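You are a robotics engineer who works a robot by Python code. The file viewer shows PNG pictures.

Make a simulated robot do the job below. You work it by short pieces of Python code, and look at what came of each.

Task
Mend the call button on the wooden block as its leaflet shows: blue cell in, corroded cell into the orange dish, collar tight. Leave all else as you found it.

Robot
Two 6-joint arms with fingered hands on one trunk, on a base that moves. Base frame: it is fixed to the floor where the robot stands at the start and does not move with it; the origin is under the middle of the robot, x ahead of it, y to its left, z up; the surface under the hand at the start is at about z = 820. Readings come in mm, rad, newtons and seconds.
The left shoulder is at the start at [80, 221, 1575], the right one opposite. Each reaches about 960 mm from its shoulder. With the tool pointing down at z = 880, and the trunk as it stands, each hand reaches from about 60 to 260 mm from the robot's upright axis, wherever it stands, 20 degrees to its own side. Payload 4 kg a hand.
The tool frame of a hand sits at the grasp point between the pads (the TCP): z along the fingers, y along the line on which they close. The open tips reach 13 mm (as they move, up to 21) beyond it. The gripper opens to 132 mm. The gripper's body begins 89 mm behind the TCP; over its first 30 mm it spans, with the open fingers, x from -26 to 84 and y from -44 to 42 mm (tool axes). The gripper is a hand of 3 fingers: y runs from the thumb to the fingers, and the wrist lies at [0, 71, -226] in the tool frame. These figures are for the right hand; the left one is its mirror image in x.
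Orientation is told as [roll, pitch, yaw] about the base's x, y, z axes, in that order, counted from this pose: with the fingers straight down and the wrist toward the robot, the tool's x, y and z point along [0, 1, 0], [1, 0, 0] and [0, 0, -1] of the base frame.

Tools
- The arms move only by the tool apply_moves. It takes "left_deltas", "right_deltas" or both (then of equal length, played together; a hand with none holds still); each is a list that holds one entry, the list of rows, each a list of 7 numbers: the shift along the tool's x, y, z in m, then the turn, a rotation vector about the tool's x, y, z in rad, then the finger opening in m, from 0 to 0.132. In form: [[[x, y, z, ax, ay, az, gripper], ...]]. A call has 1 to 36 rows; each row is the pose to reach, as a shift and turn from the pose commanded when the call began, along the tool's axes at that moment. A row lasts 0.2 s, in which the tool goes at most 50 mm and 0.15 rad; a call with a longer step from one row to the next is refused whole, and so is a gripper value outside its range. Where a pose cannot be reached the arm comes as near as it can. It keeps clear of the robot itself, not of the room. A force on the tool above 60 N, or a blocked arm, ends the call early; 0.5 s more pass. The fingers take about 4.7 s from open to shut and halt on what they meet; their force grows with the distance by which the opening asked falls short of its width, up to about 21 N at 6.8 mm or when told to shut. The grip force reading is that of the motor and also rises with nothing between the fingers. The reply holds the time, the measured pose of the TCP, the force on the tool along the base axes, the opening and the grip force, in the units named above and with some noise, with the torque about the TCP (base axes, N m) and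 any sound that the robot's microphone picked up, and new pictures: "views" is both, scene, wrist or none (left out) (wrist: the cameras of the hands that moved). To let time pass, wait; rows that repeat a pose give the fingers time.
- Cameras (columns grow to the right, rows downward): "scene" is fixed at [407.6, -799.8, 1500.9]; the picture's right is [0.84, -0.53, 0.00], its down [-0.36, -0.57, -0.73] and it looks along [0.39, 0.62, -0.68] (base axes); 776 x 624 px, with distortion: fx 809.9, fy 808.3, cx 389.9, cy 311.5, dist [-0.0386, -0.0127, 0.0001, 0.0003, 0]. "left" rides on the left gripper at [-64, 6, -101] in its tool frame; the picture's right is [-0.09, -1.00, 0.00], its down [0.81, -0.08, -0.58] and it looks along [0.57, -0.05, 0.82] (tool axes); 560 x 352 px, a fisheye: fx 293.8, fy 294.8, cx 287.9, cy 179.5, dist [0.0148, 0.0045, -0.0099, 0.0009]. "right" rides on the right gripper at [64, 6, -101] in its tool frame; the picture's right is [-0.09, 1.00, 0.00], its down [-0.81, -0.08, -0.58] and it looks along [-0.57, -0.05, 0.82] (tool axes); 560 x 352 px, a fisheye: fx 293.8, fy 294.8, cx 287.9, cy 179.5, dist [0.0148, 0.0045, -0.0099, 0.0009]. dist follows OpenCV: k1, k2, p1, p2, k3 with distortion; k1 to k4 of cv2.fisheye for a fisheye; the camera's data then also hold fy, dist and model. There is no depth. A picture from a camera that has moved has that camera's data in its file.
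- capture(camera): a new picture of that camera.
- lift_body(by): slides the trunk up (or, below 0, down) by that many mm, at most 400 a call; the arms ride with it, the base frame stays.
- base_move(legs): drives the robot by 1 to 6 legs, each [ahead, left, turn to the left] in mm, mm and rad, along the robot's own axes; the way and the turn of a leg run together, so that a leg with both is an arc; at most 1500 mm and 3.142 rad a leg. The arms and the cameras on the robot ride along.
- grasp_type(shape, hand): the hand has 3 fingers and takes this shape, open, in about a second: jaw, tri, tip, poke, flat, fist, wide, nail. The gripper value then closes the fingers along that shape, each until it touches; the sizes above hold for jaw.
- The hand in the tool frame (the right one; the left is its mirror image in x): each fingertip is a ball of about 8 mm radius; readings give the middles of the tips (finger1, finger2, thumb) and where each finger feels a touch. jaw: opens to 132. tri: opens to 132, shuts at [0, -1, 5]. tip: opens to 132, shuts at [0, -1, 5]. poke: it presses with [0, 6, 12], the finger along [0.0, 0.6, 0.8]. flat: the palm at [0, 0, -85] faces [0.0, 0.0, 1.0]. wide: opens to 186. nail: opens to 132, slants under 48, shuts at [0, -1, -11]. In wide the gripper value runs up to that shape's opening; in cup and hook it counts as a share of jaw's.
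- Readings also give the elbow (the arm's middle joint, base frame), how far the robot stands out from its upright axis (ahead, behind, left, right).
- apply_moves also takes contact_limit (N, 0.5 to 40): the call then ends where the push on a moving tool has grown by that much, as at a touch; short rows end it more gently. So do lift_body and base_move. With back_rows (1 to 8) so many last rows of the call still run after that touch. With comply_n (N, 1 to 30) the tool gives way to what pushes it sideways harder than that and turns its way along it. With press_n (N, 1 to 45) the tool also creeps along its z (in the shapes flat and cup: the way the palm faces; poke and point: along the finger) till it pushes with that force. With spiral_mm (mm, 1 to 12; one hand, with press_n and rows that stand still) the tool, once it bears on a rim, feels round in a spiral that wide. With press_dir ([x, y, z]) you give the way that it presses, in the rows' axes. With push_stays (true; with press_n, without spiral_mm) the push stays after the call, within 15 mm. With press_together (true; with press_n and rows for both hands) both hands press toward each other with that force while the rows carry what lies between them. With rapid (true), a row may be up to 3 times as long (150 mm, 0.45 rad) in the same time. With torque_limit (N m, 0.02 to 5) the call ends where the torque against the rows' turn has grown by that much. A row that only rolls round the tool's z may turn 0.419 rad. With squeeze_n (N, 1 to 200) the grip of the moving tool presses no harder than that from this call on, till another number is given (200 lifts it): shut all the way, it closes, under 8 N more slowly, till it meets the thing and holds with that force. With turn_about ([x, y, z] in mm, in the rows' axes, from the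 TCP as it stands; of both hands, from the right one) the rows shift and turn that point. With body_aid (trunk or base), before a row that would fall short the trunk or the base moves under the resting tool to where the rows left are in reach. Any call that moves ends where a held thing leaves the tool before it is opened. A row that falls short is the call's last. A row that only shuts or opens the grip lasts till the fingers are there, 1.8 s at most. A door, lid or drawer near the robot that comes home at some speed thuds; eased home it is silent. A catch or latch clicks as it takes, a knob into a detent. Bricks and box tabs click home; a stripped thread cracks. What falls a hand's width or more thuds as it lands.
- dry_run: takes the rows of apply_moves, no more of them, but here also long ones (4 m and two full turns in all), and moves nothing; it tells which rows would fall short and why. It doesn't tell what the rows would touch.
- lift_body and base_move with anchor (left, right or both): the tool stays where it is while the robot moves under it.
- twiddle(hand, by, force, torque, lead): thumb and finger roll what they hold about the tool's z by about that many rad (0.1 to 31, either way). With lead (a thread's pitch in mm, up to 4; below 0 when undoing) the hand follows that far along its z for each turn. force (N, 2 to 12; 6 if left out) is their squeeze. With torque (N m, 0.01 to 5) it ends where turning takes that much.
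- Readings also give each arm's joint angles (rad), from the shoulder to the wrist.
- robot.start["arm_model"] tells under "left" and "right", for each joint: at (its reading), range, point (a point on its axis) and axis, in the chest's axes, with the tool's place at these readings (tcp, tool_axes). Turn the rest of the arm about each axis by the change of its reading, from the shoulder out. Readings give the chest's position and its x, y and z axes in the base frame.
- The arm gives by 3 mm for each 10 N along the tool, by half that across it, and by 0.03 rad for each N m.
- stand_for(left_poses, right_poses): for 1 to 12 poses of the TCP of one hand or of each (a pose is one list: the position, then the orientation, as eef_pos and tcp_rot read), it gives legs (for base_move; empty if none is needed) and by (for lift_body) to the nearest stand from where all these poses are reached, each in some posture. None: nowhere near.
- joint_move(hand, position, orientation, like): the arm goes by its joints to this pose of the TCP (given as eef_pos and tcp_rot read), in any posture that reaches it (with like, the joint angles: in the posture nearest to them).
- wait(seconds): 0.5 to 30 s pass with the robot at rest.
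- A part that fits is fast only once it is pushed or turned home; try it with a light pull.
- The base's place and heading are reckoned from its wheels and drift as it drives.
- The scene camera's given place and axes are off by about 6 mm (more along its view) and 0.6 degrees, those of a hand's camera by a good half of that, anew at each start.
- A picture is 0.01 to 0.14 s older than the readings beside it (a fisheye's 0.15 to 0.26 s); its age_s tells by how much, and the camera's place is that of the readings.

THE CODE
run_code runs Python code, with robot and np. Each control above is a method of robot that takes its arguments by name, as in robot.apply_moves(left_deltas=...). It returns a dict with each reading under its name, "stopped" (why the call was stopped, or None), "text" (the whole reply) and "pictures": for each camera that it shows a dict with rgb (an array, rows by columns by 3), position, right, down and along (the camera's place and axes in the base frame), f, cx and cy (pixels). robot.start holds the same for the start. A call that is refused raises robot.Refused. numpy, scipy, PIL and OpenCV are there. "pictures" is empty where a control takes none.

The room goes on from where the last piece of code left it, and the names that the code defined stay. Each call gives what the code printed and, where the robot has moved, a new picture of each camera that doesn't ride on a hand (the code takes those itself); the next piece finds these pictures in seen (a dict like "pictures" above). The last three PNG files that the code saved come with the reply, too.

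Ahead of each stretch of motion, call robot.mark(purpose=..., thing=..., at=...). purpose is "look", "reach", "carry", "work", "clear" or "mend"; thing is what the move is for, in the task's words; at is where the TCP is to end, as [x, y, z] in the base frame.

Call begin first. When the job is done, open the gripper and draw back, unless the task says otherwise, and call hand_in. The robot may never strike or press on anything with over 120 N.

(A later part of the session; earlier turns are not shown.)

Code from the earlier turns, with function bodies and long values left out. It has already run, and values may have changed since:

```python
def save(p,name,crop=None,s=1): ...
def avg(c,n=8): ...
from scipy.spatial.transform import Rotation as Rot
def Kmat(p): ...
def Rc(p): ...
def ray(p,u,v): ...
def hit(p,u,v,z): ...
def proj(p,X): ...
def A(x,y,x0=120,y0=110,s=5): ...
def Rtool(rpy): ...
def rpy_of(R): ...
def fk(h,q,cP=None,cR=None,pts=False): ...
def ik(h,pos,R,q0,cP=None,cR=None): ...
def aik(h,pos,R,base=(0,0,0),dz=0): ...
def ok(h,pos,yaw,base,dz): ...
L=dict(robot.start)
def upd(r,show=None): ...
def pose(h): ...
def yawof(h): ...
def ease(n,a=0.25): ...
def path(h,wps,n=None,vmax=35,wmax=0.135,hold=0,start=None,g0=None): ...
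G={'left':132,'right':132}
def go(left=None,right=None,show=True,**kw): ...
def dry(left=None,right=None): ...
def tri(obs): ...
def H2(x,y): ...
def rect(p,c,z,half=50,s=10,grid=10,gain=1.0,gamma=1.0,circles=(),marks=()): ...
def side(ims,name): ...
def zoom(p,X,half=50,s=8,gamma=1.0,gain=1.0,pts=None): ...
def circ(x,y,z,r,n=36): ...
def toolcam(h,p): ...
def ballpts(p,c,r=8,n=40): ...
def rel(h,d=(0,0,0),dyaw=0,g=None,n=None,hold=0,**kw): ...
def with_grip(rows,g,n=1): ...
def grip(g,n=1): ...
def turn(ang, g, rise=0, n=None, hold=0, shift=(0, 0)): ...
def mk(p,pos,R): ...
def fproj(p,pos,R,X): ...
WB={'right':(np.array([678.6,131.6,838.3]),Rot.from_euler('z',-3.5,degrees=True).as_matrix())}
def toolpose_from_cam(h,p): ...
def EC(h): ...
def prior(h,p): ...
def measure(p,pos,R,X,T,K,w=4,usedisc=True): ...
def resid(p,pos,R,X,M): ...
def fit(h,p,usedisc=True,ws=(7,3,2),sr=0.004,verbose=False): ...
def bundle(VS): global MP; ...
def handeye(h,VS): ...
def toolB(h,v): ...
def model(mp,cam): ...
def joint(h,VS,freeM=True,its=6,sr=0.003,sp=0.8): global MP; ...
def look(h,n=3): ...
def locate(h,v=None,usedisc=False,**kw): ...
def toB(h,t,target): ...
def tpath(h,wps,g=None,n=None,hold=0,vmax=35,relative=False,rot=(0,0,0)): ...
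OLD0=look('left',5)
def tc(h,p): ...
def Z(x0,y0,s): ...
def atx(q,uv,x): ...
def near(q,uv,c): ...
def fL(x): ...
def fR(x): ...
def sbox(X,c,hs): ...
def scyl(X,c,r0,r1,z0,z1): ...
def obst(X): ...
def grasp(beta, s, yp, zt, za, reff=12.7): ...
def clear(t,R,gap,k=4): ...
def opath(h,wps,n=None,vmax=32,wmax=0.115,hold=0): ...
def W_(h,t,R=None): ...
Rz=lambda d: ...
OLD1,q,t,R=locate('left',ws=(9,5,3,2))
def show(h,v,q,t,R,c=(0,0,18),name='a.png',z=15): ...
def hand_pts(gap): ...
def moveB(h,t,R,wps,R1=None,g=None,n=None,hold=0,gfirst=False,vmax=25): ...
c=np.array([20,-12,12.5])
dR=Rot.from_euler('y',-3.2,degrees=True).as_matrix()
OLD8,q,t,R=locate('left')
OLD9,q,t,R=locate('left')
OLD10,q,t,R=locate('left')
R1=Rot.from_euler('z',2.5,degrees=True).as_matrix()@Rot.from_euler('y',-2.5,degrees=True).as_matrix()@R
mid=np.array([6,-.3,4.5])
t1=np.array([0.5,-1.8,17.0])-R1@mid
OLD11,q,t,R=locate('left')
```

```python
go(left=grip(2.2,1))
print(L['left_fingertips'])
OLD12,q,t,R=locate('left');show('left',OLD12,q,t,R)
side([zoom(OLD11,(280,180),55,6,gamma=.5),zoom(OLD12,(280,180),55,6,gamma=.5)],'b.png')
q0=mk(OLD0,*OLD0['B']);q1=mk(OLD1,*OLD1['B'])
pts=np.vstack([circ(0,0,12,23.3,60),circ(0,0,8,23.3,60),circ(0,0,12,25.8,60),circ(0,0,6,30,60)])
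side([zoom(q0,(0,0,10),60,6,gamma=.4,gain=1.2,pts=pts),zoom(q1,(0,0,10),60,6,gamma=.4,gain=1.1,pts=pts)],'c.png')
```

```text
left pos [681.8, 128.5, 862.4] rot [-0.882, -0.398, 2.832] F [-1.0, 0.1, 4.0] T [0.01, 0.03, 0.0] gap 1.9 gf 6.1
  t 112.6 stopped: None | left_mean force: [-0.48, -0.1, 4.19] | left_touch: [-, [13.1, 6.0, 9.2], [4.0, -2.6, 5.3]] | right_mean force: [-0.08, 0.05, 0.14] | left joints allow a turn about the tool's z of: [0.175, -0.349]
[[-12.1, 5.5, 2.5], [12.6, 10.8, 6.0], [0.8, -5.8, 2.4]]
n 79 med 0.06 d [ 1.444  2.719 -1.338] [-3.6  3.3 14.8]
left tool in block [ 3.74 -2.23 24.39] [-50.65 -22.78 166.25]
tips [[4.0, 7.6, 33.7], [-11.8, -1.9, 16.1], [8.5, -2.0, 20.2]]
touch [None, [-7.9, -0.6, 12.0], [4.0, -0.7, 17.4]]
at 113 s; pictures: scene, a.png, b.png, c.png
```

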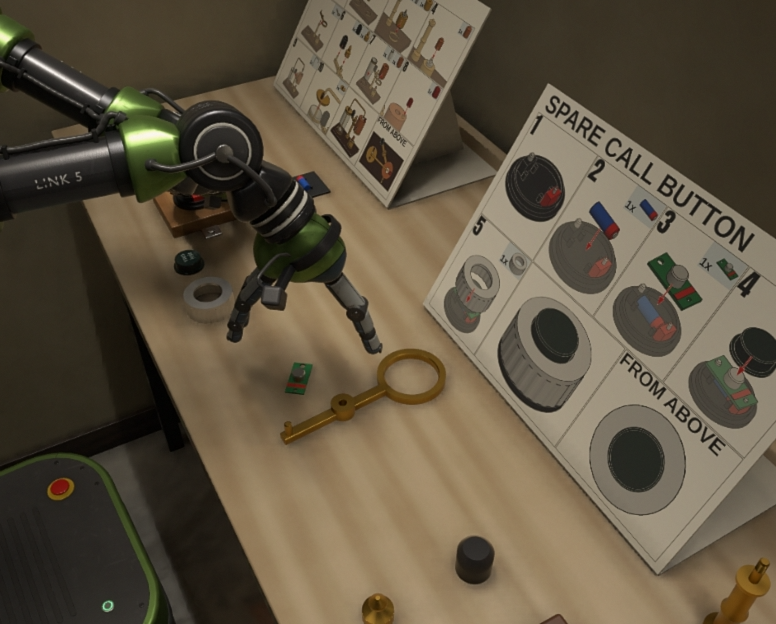

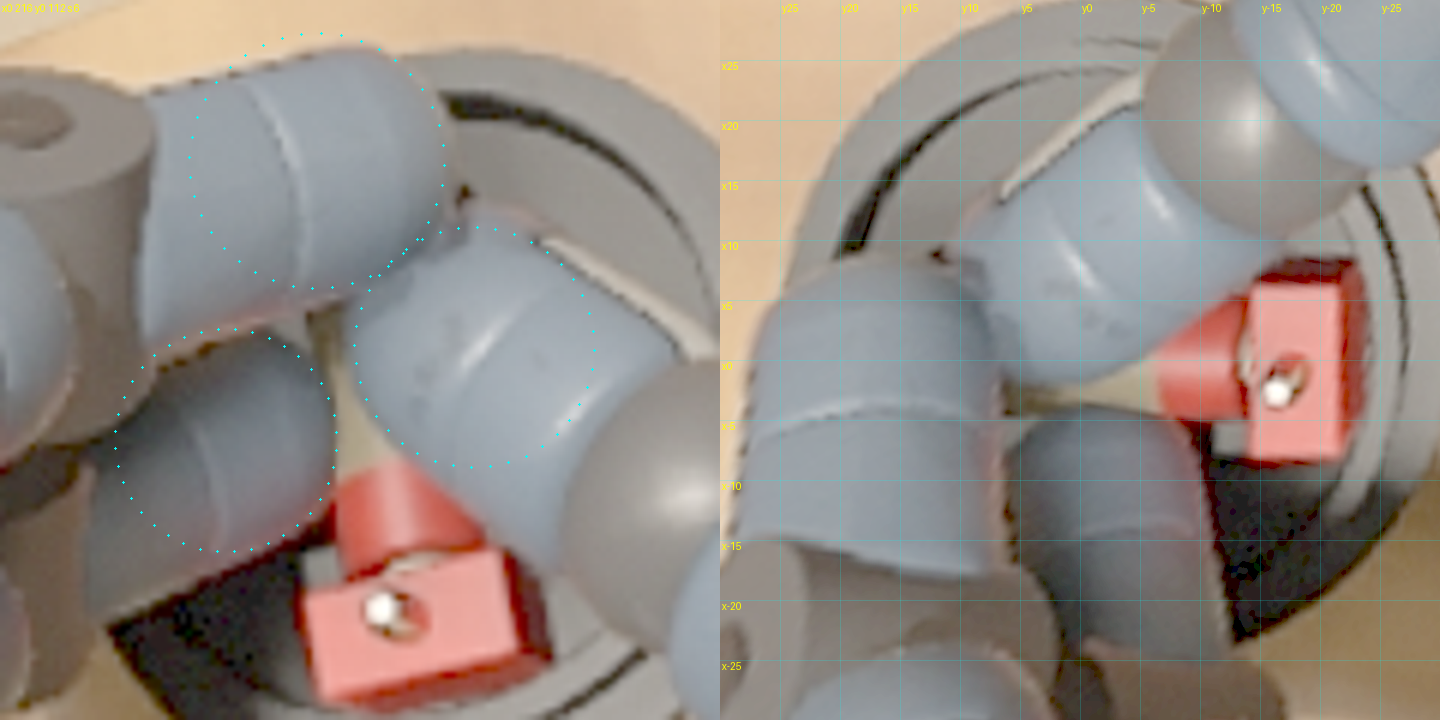

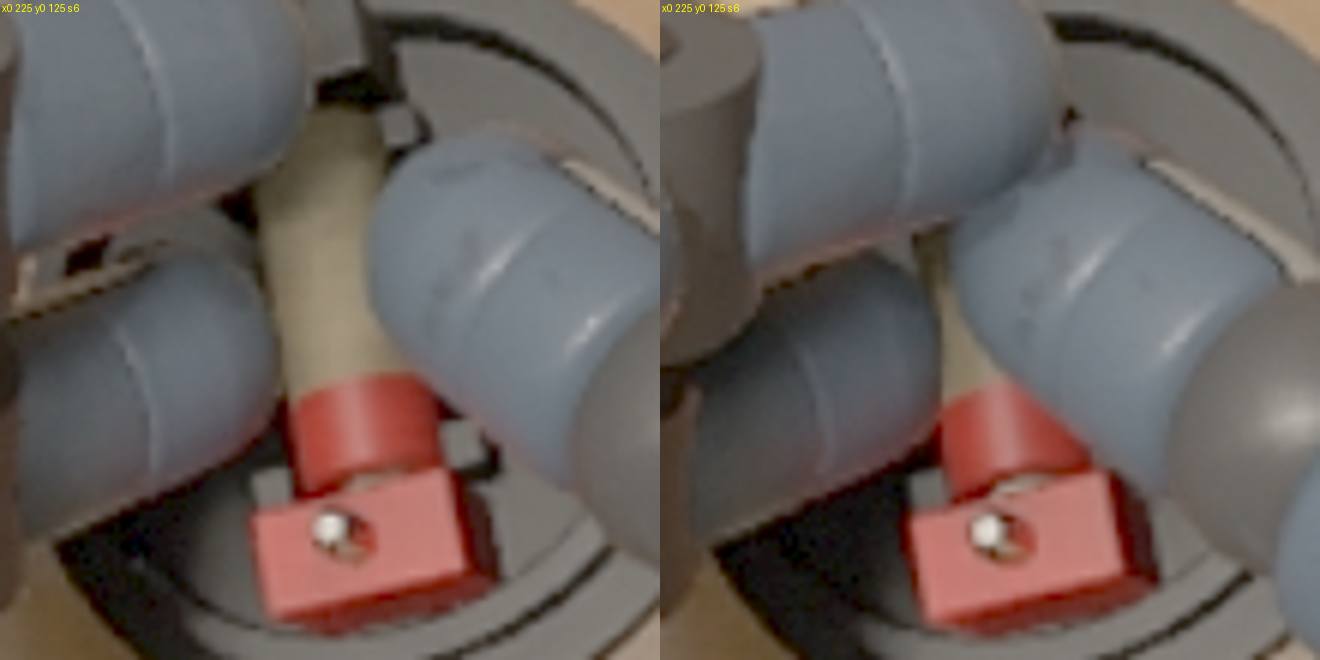

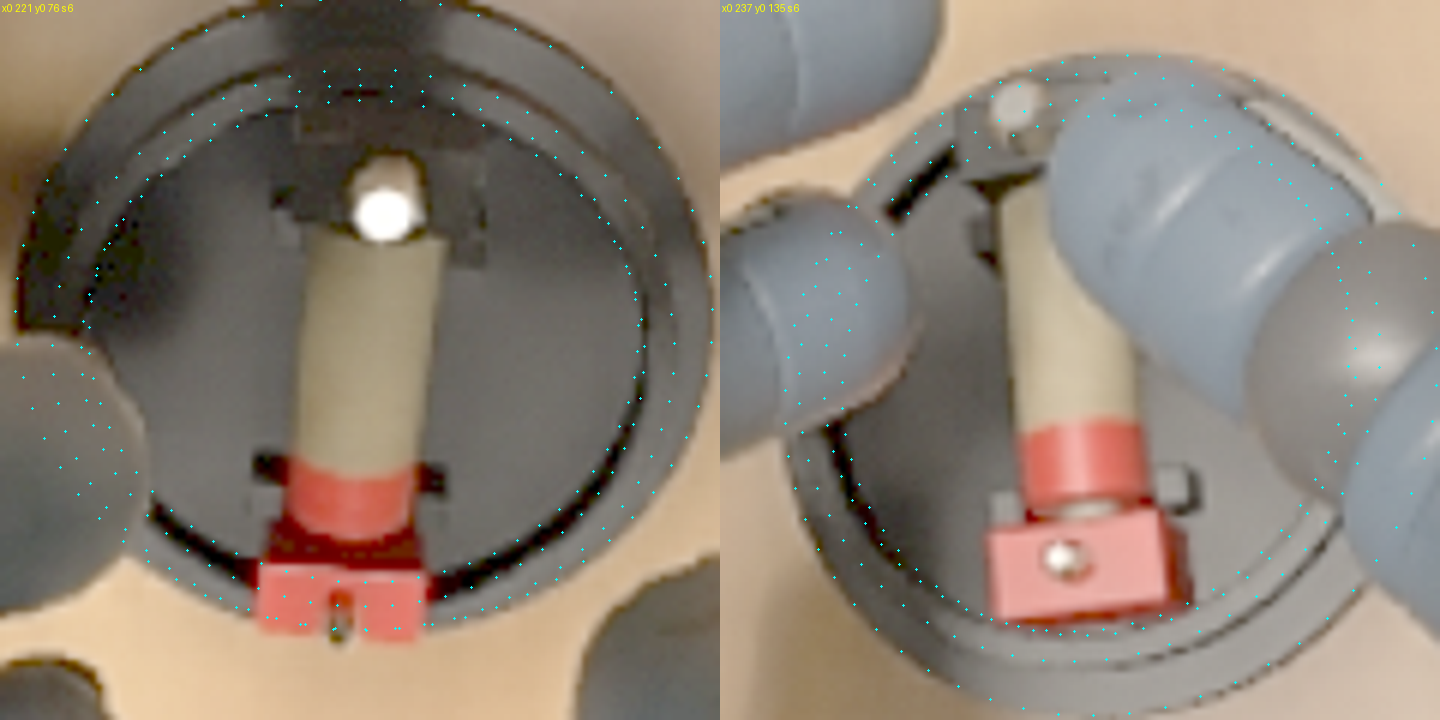

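```python
go(left=grip(2.2,1),squeeze_n=1.5)
print(L['left_fingertips'])
OLD13,q,t,R=locate('left');show('left',OLD13,q,t,R)
side([zoom(OLD12,(280,180),55,6,gamma=.5),zoom(OLD13,(280,180),55,6,gamma=.5)],'b.png')
```

```text
left pos [682.1, 128.2, 862.5] rot [-0.882, -0.398, 2.831] F [-0.8, -0.1, 4.3] T [0.02, -0.01, -0.01] gap 0.8 gf 1.7
  t 113.4 stopped: None | left_mean force: [-0.01, 0.15, 4.27] | left_touch: [-, [12.4, 6.1, 9.0], [6.1, -3.9, 6.1]] | right_mean force: [0.26, 0.22, 0.11] | left joints allow a turn about the tool's z of: [0.175, -0.349]
[[-12.7, 5.6, 5.2], [12.6, 10.8, 6.0], [0.0, -6.7, 2.8]]
n 77 med 0.08 d [ 1.541  2.634 -1.345] [-2.2  3.6 14.7]
left tool in block [ 4.05 -2.51 24.5 ] [-50.72 -22.76 166.26]
tips [[4.4, 9.8, 32.7], [-11.5, -2.1, 16.2], [9.9, -1.7, 20.3]]
touch [None, [-7.4, -0.6, 12.8], [4.5, -1.7, 15.1]]
at 113 s; pictures: scene, a.png, b.png
```

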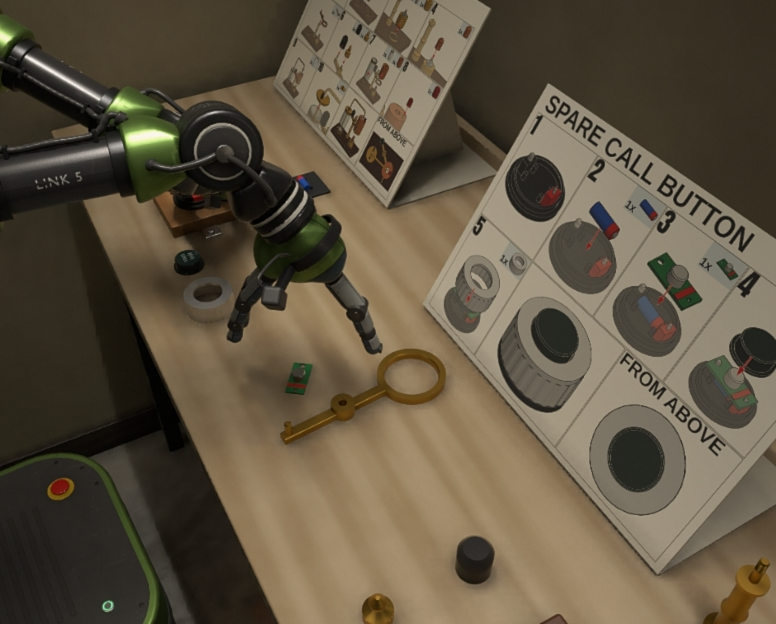

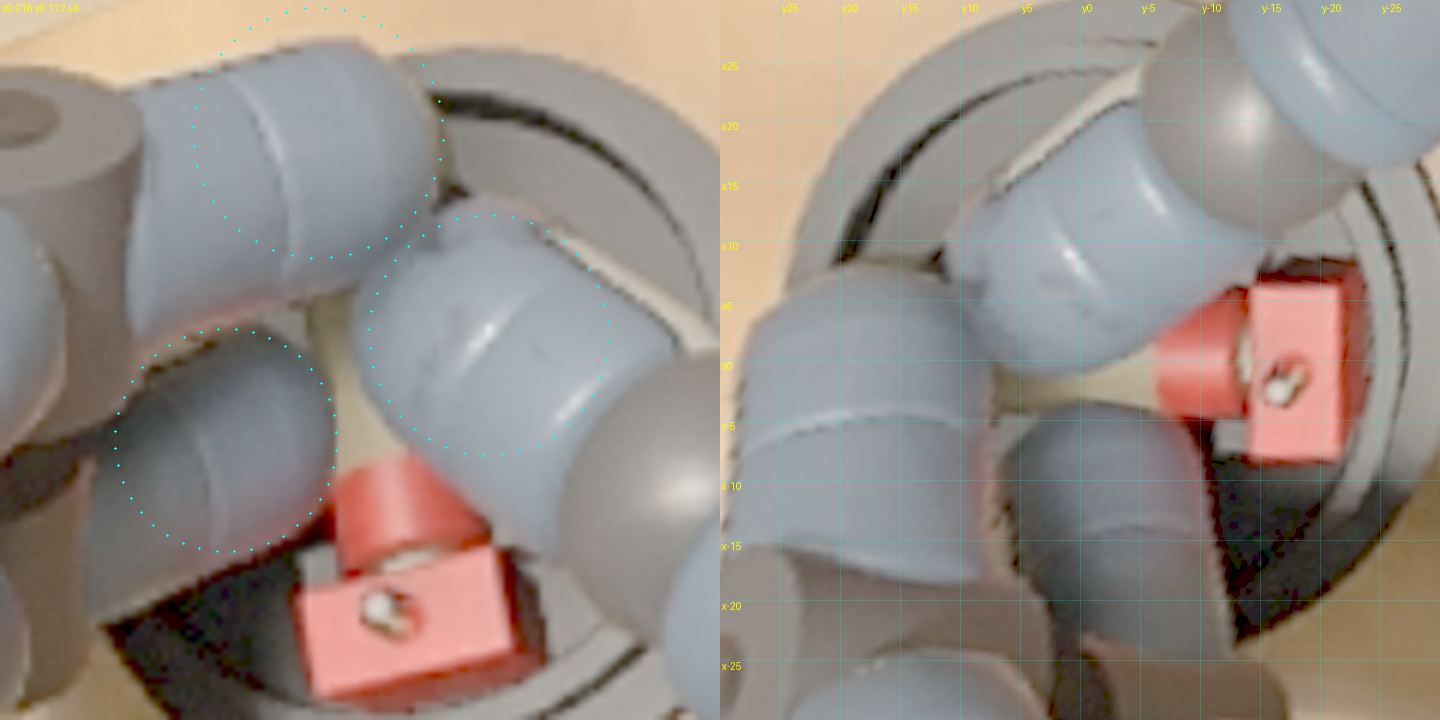

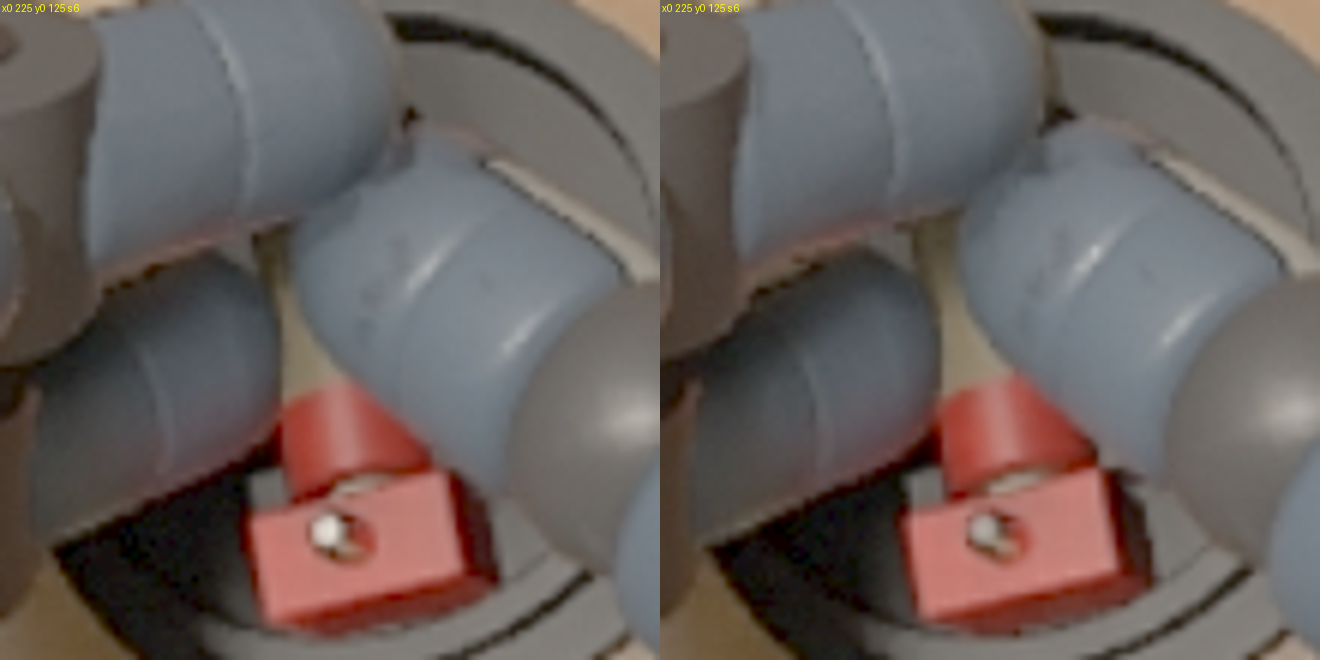

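```python
robot.mark(purpose="carry",thing="corroded cell",at=[715,296,845])
go(left=tpath('left',[(0,0,5)],relative=True,n=3))
print(L['left_fingertips'])
OLD14,q,t,R=locate('left');show('left',OLD14,q,t,R)
side([zoom(OLD13,(280,180),55,6,gamma=.5),zoom(OLD14,(280,180),55,6,gamma=.5)],'b.png')
```

```text
left pos [681.9, 130.2, 867.4] rot [-0.881, -0.396, 2.834] F [-1.5, -0.9, 0.1] T [0.0, 0.01, 0.01] gap 0.9 gf 1.7
  t 114.6 stopped: None | left_touch: [-, [11.9, 1.6, 8.1], -] | left joints allow a turn about the tool's z of: [0.175, -0.349]
[[-12.1, 6.7, 4.0], [11.6, 8.1, 5.2], [0.1, -8.2, 2.7]]
n 79 med 0.07 d [ 2.413  3.018 -1.513] [-3.2  4.3 13.4]
left tool in block [ 3.49 -1.18 27.35] [-50.57 -22.78 166.27]
tips [[2.6, 10.1, 36.2], [-9.2, -1.5, 19.2], [10.6, -0.8, 22.5]]
touch [None, [-3.6, -0.8, 14.8], None]
at 115 s; pictures: scene, a.png, b.png
```

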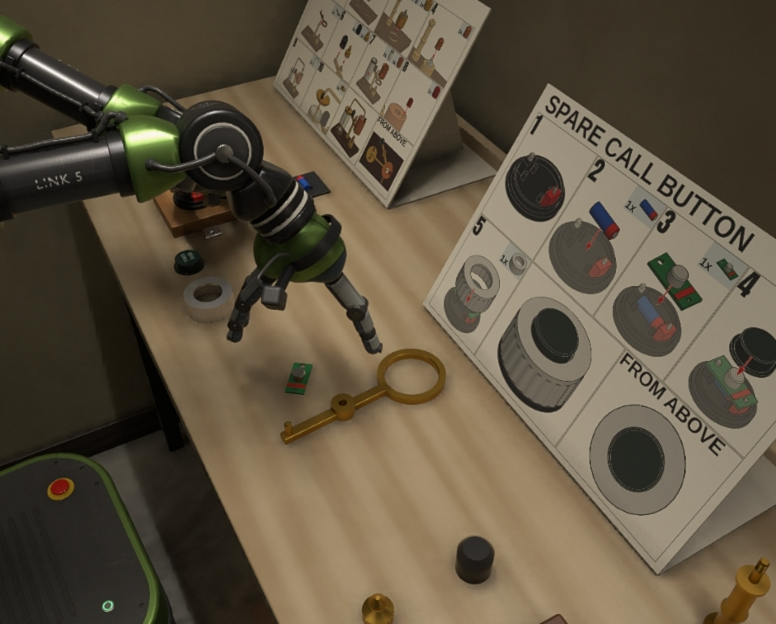

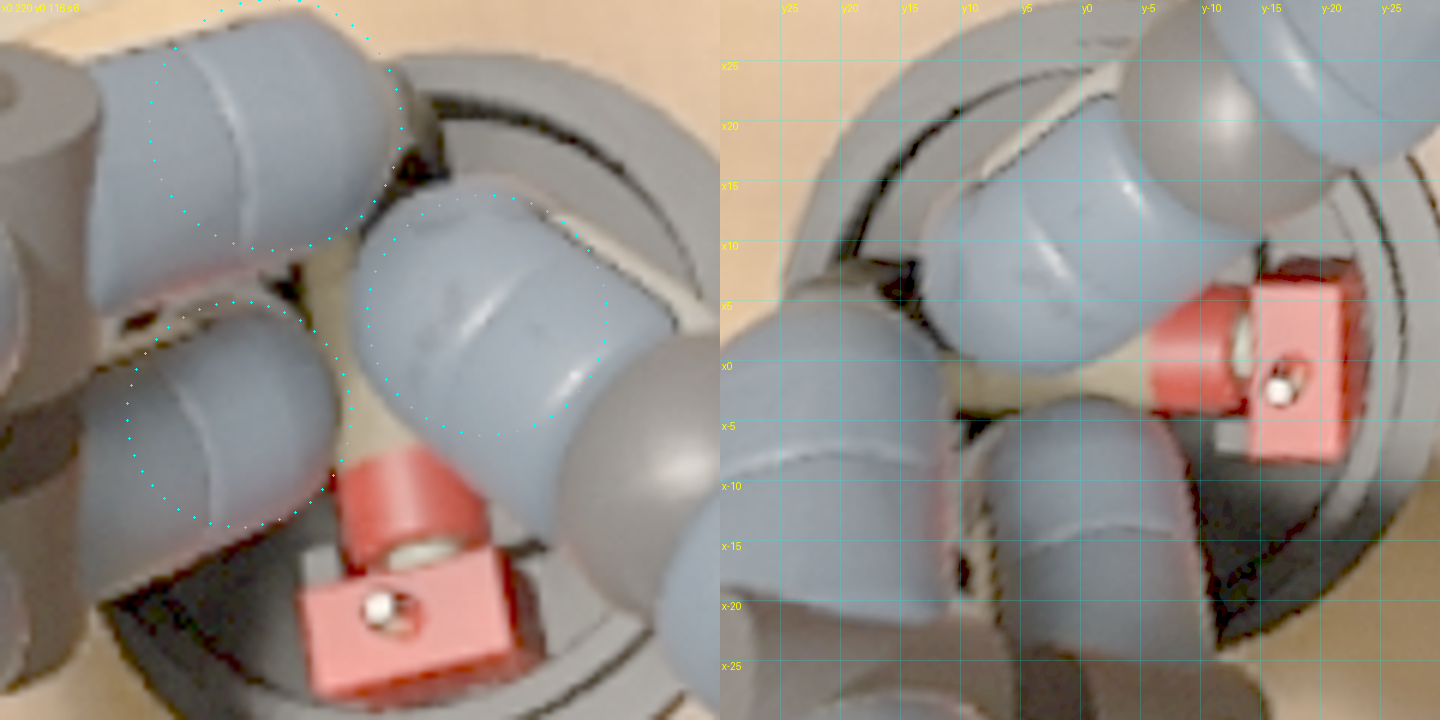

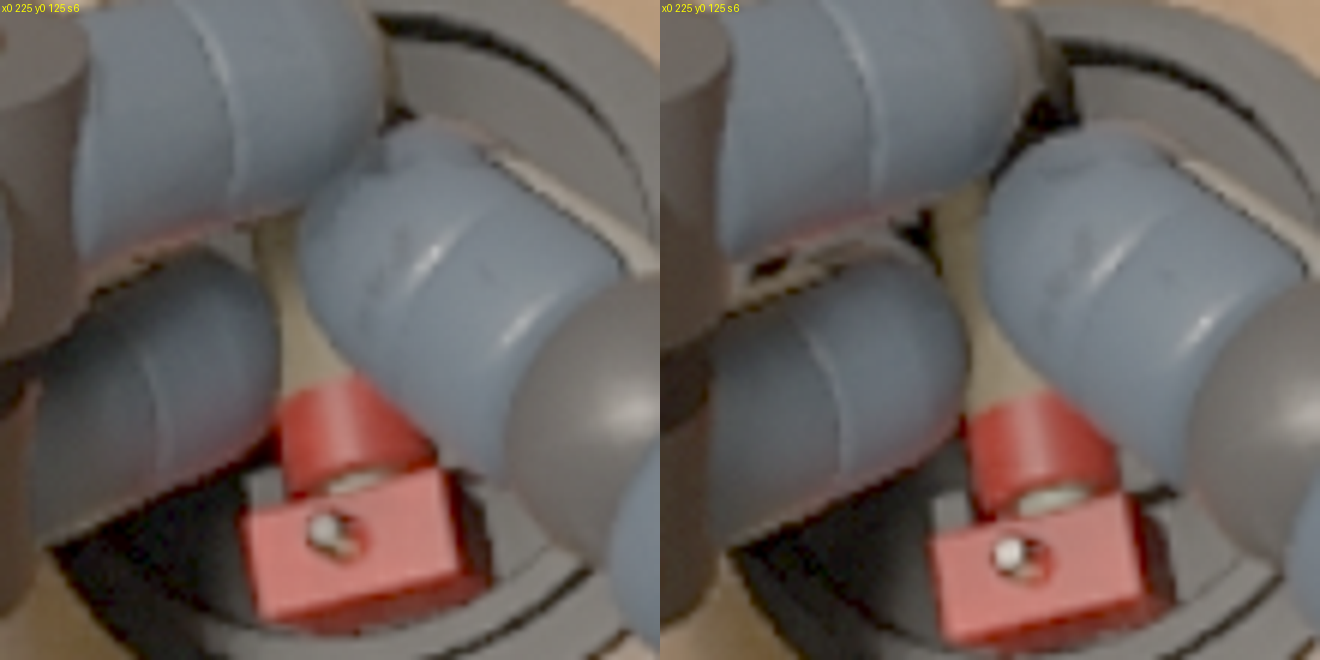

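```python
robot.mark(purpose="mend",thing="corroded cell",at=[679,135,849])
RN=Rot.from_euler('y',4,degrees=True).as_matrix()@Rtool([0,0,np.pi])
print('thumb side z',(RN@[0,-10,0])[2])
t,R=toolB('left',OLD14)
rows=moveB('left',t,R,[t+[0,0,14],(0,2.5,50)],None,g=12,n=12)
rv=pose('left')[1].T@(WB['left'][1]@Rot.from_matrix(RN@R.T).as_rotvec())
uu=np.r_[0,0,ease(10)]
rows=[r[:3]+[float(x) for x in rv*u]+[r[6]] for r,u in zip(rows,uu)]
dry(left=rows)
go(left=rows)
upd(robot.grasp_type(shape='nail',hand='left'),'left');G['left']=132
v,q,t,R=locate('left')
go(left=moveB('left',t,R,[(0,2.5,44)],RN,g=40,n=12)+[])
v,q,t,R=locate('left')
go(left=moveB('left',t,R,[(-.3,2.5,26)],RN,g=14,n=6,hold=2))
print(L['left_fingertips'])
N1,q,t,R=locate('left');show('left',N1,q,t,R,c=(0,0,25))
Sx=avg('scene',8);zoom(Sx,(195,185),36,10,gamma=.55).save('s.png')
```

```text
thumb side z -0.697564737441253
every row is in reach
left fingertips at the last pose, as now bent (base frame): [[672.0, 147.0, 885.0], [670.0, 123.0, 885.0], [686.0, 134.0, 886.0]]
left pos [679.4, 133.4, 890.6] rot [-0.009, -0.059, 3.08] F [-0.4, -0.3, -0.1] T [-0.01, -0.01, -0.03] gap 11.4 gf 0.0
  t 117.3 stopped: None | left joints allow a turn about the tool's z of: [0.175, -1.92]
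left pos [679.1, 133.3, 890.3] rot [-0.01, -0.059, 3.08] F [-0.4, 0.1, 0.6] T [-0.01, 0.01, 0.0] gap 131.9 gf 0.1
  t 118.2 stopped: None | 
n 116 med 0.07 d [ 0.254  1.043 -0.717] [ 0.3  3.  12.1]
left tool in block [-0.15  2.29 50.99] [  -0.77   -3.53 -179.61]
left pos [678.1, 134.0, 884.1] rot [0.005, -0.07, 3.079] F [-0.4, 0.3, -0.5] T [0.01, -0.06, 0.03] gap 42.0 gf 0.3
  t 121.5 stopped: None | left joints allow a turn about the tool's z of: [0.175, -1.92]
n 88 med 0.07 d [ 0.537  2.227 -1.075] [ 1.2  4.5 12.1]
left tool in block [-0.53  2.77 45.01] [   0.1    -4.17 -179.67]
left pos [677.9, 132.9, 863.0] rot [0.012, -0.063, 3.071] F [0.3, 0.8, 0.0] T [-0.01, 0.0, -0.03] gap 14.6 gf 0.0
  t 123.7 stopped: None | left_mean force: [-0.09, 0.07, -0.46] | right_mean force: [-0.01, -0.07, -0.05] | left joints allow a turn about the tool's z of: [0.175, -2.269]
[[-11.3, 15.2, -11.1], [11.1, 15.9, -11.2], [-0.1, -16.2, -11.5]]
n 71 med 0.05 d [ 1.099  0.556 -1.429] [ 0.2  3.9 11.4]
left tool in block [-0.23  1.87 24.89] [  0.32  -3.82 179.83]
tips [[-14.6, 13.3, 36.9], [-15.4, -9.1, 37.2], [16.7, 2.0, 35.3]]
at 124 s; pictures: scene, a.png, s.png
```

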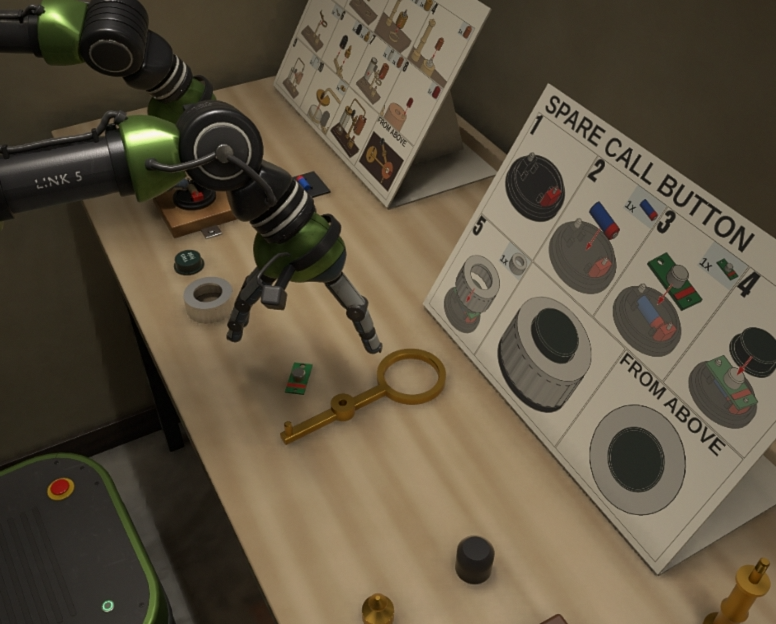

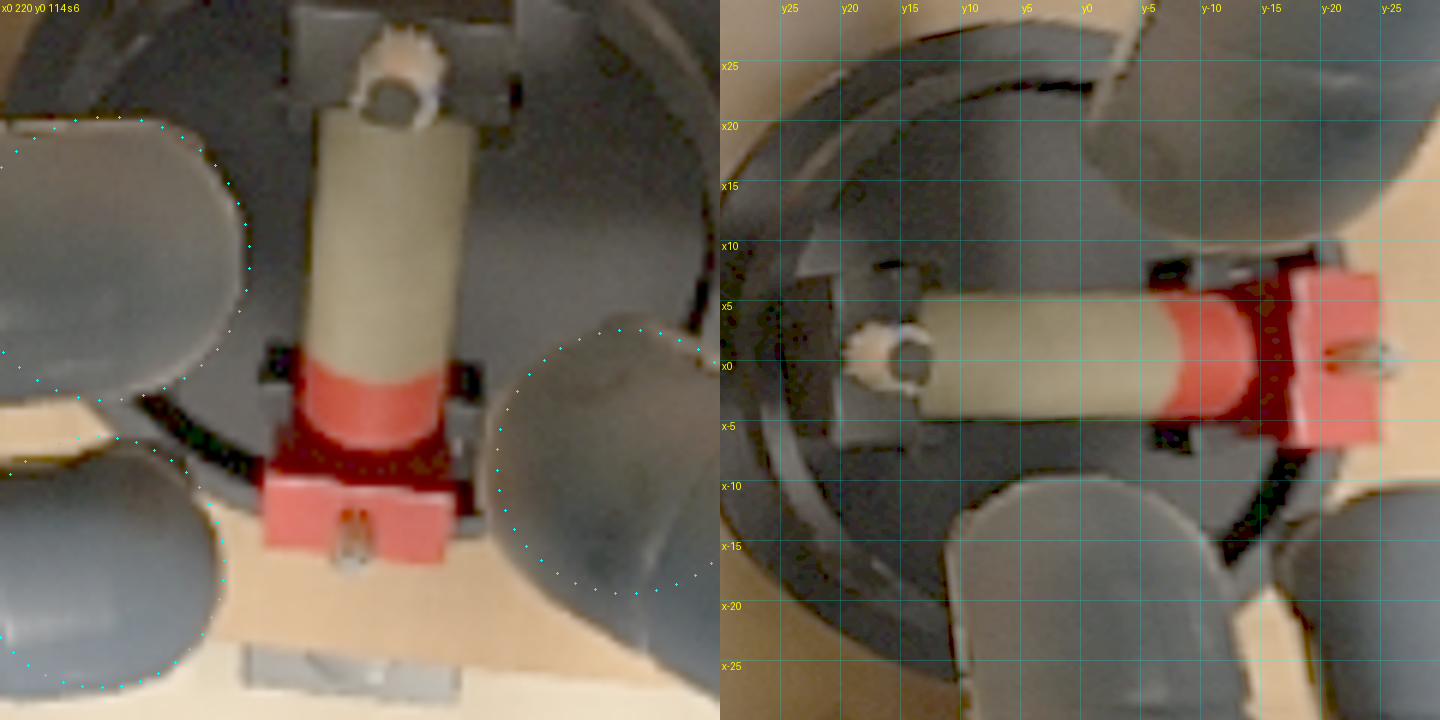

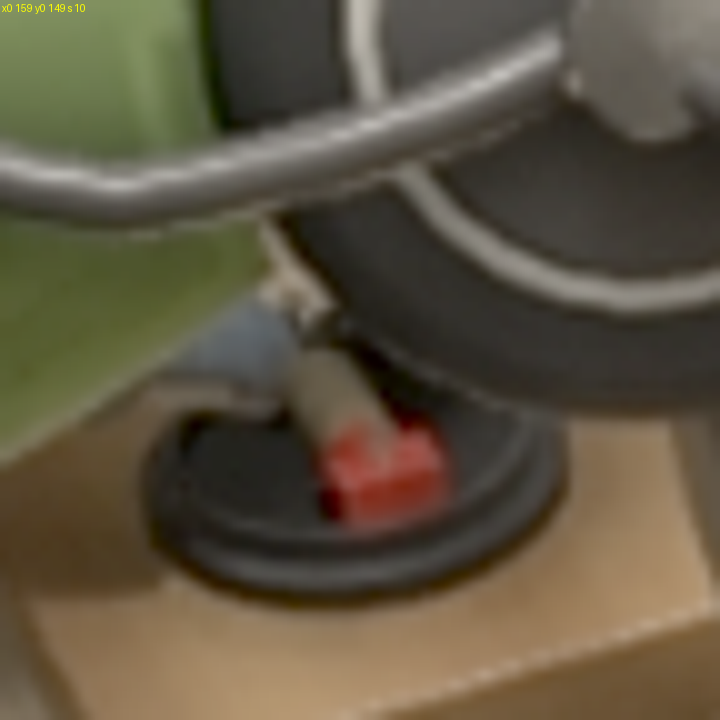

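```python
go(left=moveB('left',t,R,[(-.7,2.6,19),(-.7,2.6,9.2)],n=7,hold=2),contact_limit=1.5)
print(L['left_fingertips'])
N2,q,t,R=locate('left');show('left',N2,q,t,R,c=(0,0,18),z=13.2)
Sx=avg('scene',8);zoom(Sx,(195,190),30,12,gamma=.55).save('s.png')
```

```text
left pos [678.0, 135.5, 847.2] rot [0.01, -0.063, 3.071] F [0.2, 0.3, -0.3] T [0.0, 0.02, -0.01] gap 14.1 gf 0.0
  t 126.1 stopped: None | left_mean force: [-0.09, 0.1, 0.19] | right_mean force: [0.14, 0.05, -0.25] | left joints allow a turn about the tool's z of: [0.175, -5.76]
[[-11.3, 15.2, -11.1], [11.1, 15.9, -11.2], [-0.1, -16.2, -11.5]]
n 65 med 0.07 d [ 1.401  1.595 -0.315] [ 1.   4.8 13.5]
left tool in block [-1.29  2.73  8.33] [  0.34  -3.82 179.83]
tips [[-15.7, 14.1, 20.3], [-16.4, -8.3, 20.6], [15.6, 2.8, 18.7]]
at 126 s; pictures: scene, a.png, s.png
```

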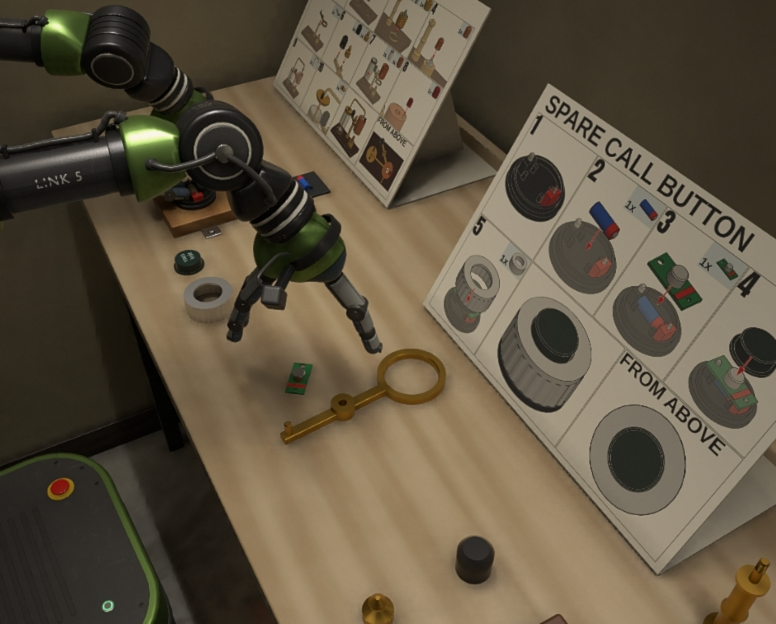

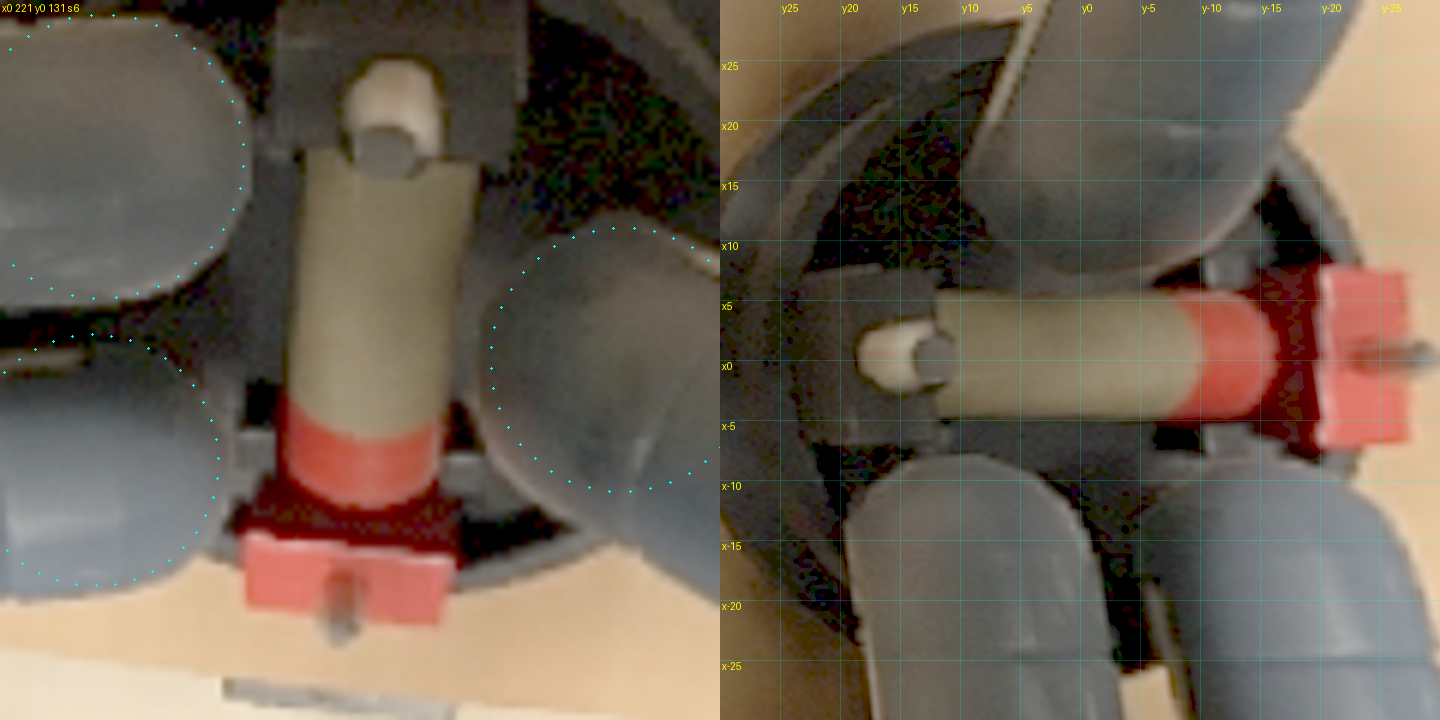

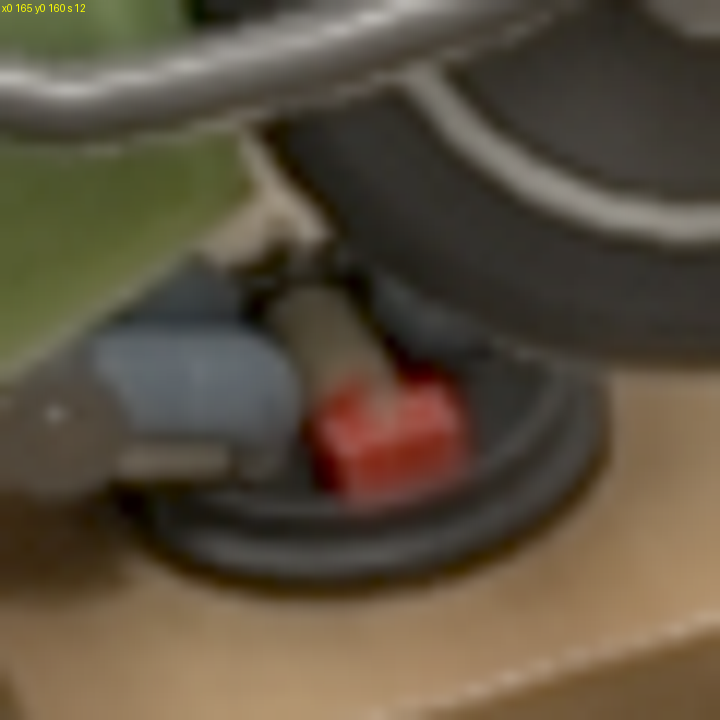

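```python
rows=moveB('left',t,R,[t+[.6,0,1.0]],n=2)
go(left=with_grip(rows,0,2),squeeze_n=2.5)
print(L['left_fingertips'])
N3,q,t,R=locate('left');show('left',N3,q,t,R,c=(0,0,18),z=13.2)
Sx=avg('scene',8);zoom(Sx,(195,190),30,12,gamma=.55).save('s.png')
```

```text
left pos [677.4, 134.4, 847.7] rot [0.01, -0.063, 3.071] F [-2.8, -0.5, 0.8] T [0.0, -0.03, 0.03] gap 4.8 gf 2.1
  t 128.0 stopped: None | left_mean force: [-2.84, 0.06, 1.01] | left_touch: [[-11.5, 8.7, -6.1], [12.3, 5.9, -6.1], [1.0, -3.4, -5.8]] | right_mean force: [0.07, -0.3, 0.03] | left joints allow a turn about the tool's z of: [0.175, -5.76]
[[-11.9, 13.3, -10.0], [12.1, 9.8, -11.0], [-0.4, -9.3, -12.7]]
n 63 med 0.04 d [0.292 2.174 0.084] [ 0.2  4.  12.1]
left tool in block [-0.56  2.76 10.02] [  0.25  -3.81 179.91]
tips [[-13.2, 14.7, 20.8], [-9.6, -9.3, 21.7], [9.6, 3.2, 22.1]]
touch [[-8.8, 14.3, 16.6], [-6.1, -9.5, 16.6], [3.2, 1.8, 15.6]]
at 128 s; pictures: scene, a.png, s.png
```

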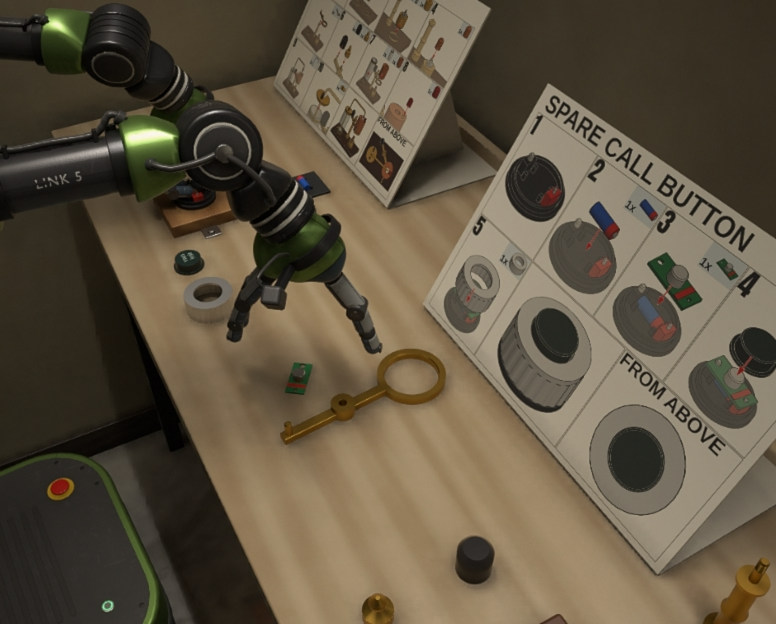

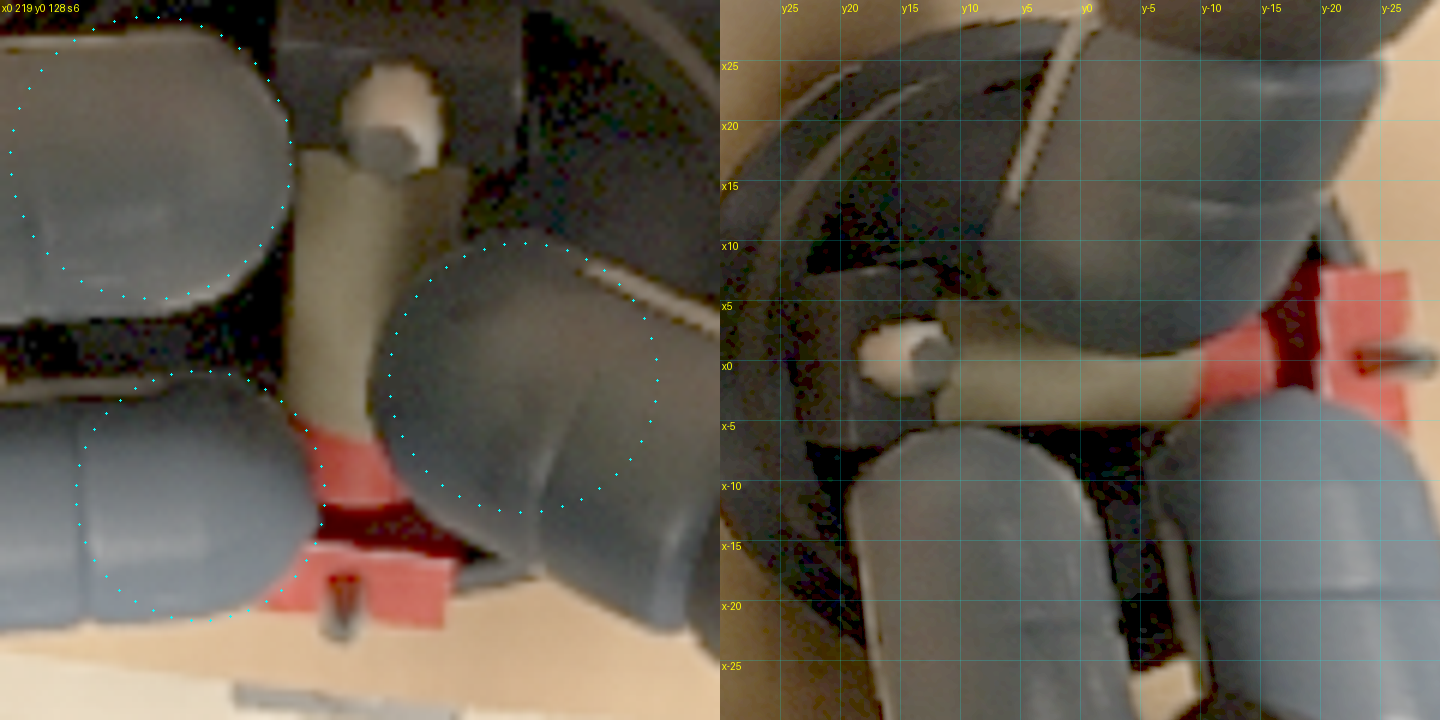

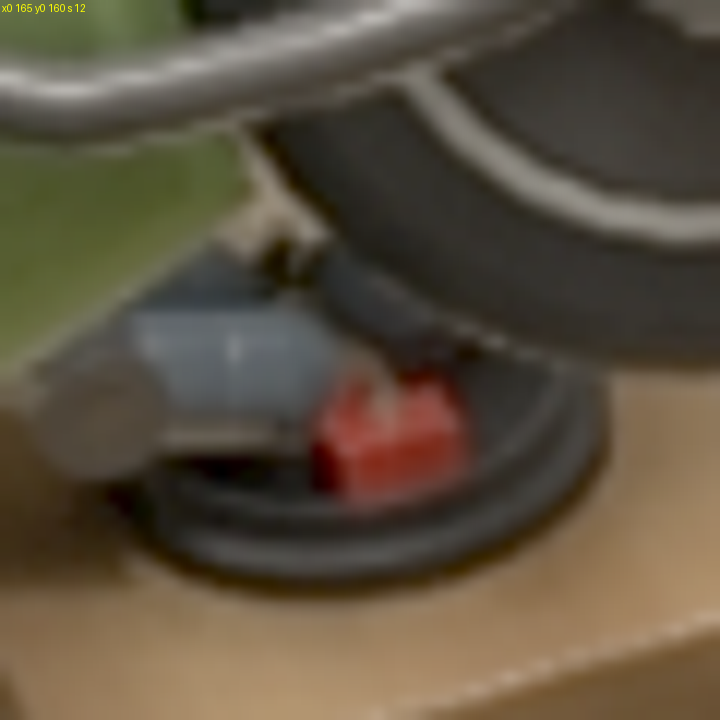

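```python
rows=moveB('left',t,R,[t+[0,0,-.8]],n=1)
go(left=with_grip(rows,0,2),squeeze_n=12)
print(L['left_fingertips'])
N4,q,t,R=locate('left');show('left',N4,q,t,R,c=(0,0,18),z=13.2)
Sx=avg('scene',8);zoom(Sx,(195,190),30,12,gamma=.55).save('s.png')
```

```text
left pos [677.3, 134.4, 847.6] rot [0.009, -0.064, 3.07] F [-2.6, 1.9, 2.7] T [-0.02, -0.02, 0.04] gap 4.2 gf 12.4
  t 128.7 stopped: None | left_mean force: [-3.28, 0.9, 1.86] | left_touch: [[-11.4, 7.8, -4.3], [10.1, 4.9, -4.0], [1.2, -4.6, -4.0]] | right_mean force: [0.12, 0.11, -0.49] | left joints allow a turn about the tool's z of: [0.175, -5.76]
[[-11.9, 13.3, -10.0], [12.1, 9.8, -11.0], [0.1, -7.8, -12.6]]
n 66 med 0.06 d [0.356 2.205 0.32 ] [ 0.6  4.3 11.5]
left tool in block [-0.67  2.86 10.12] [  0.21  -3.84 179.89]
tips [[-13.2, 14.8, 20.9], [-9.7, -9.2, 21.8], [8.0, 2.8, 22.2]]
touch [[-8.1, 14.3, 14.9], [-5.3, -7.2, 14.5], [4.2, 1.7, 13.8]]
at 129 s; pictures: scene, a.png, s.png
```

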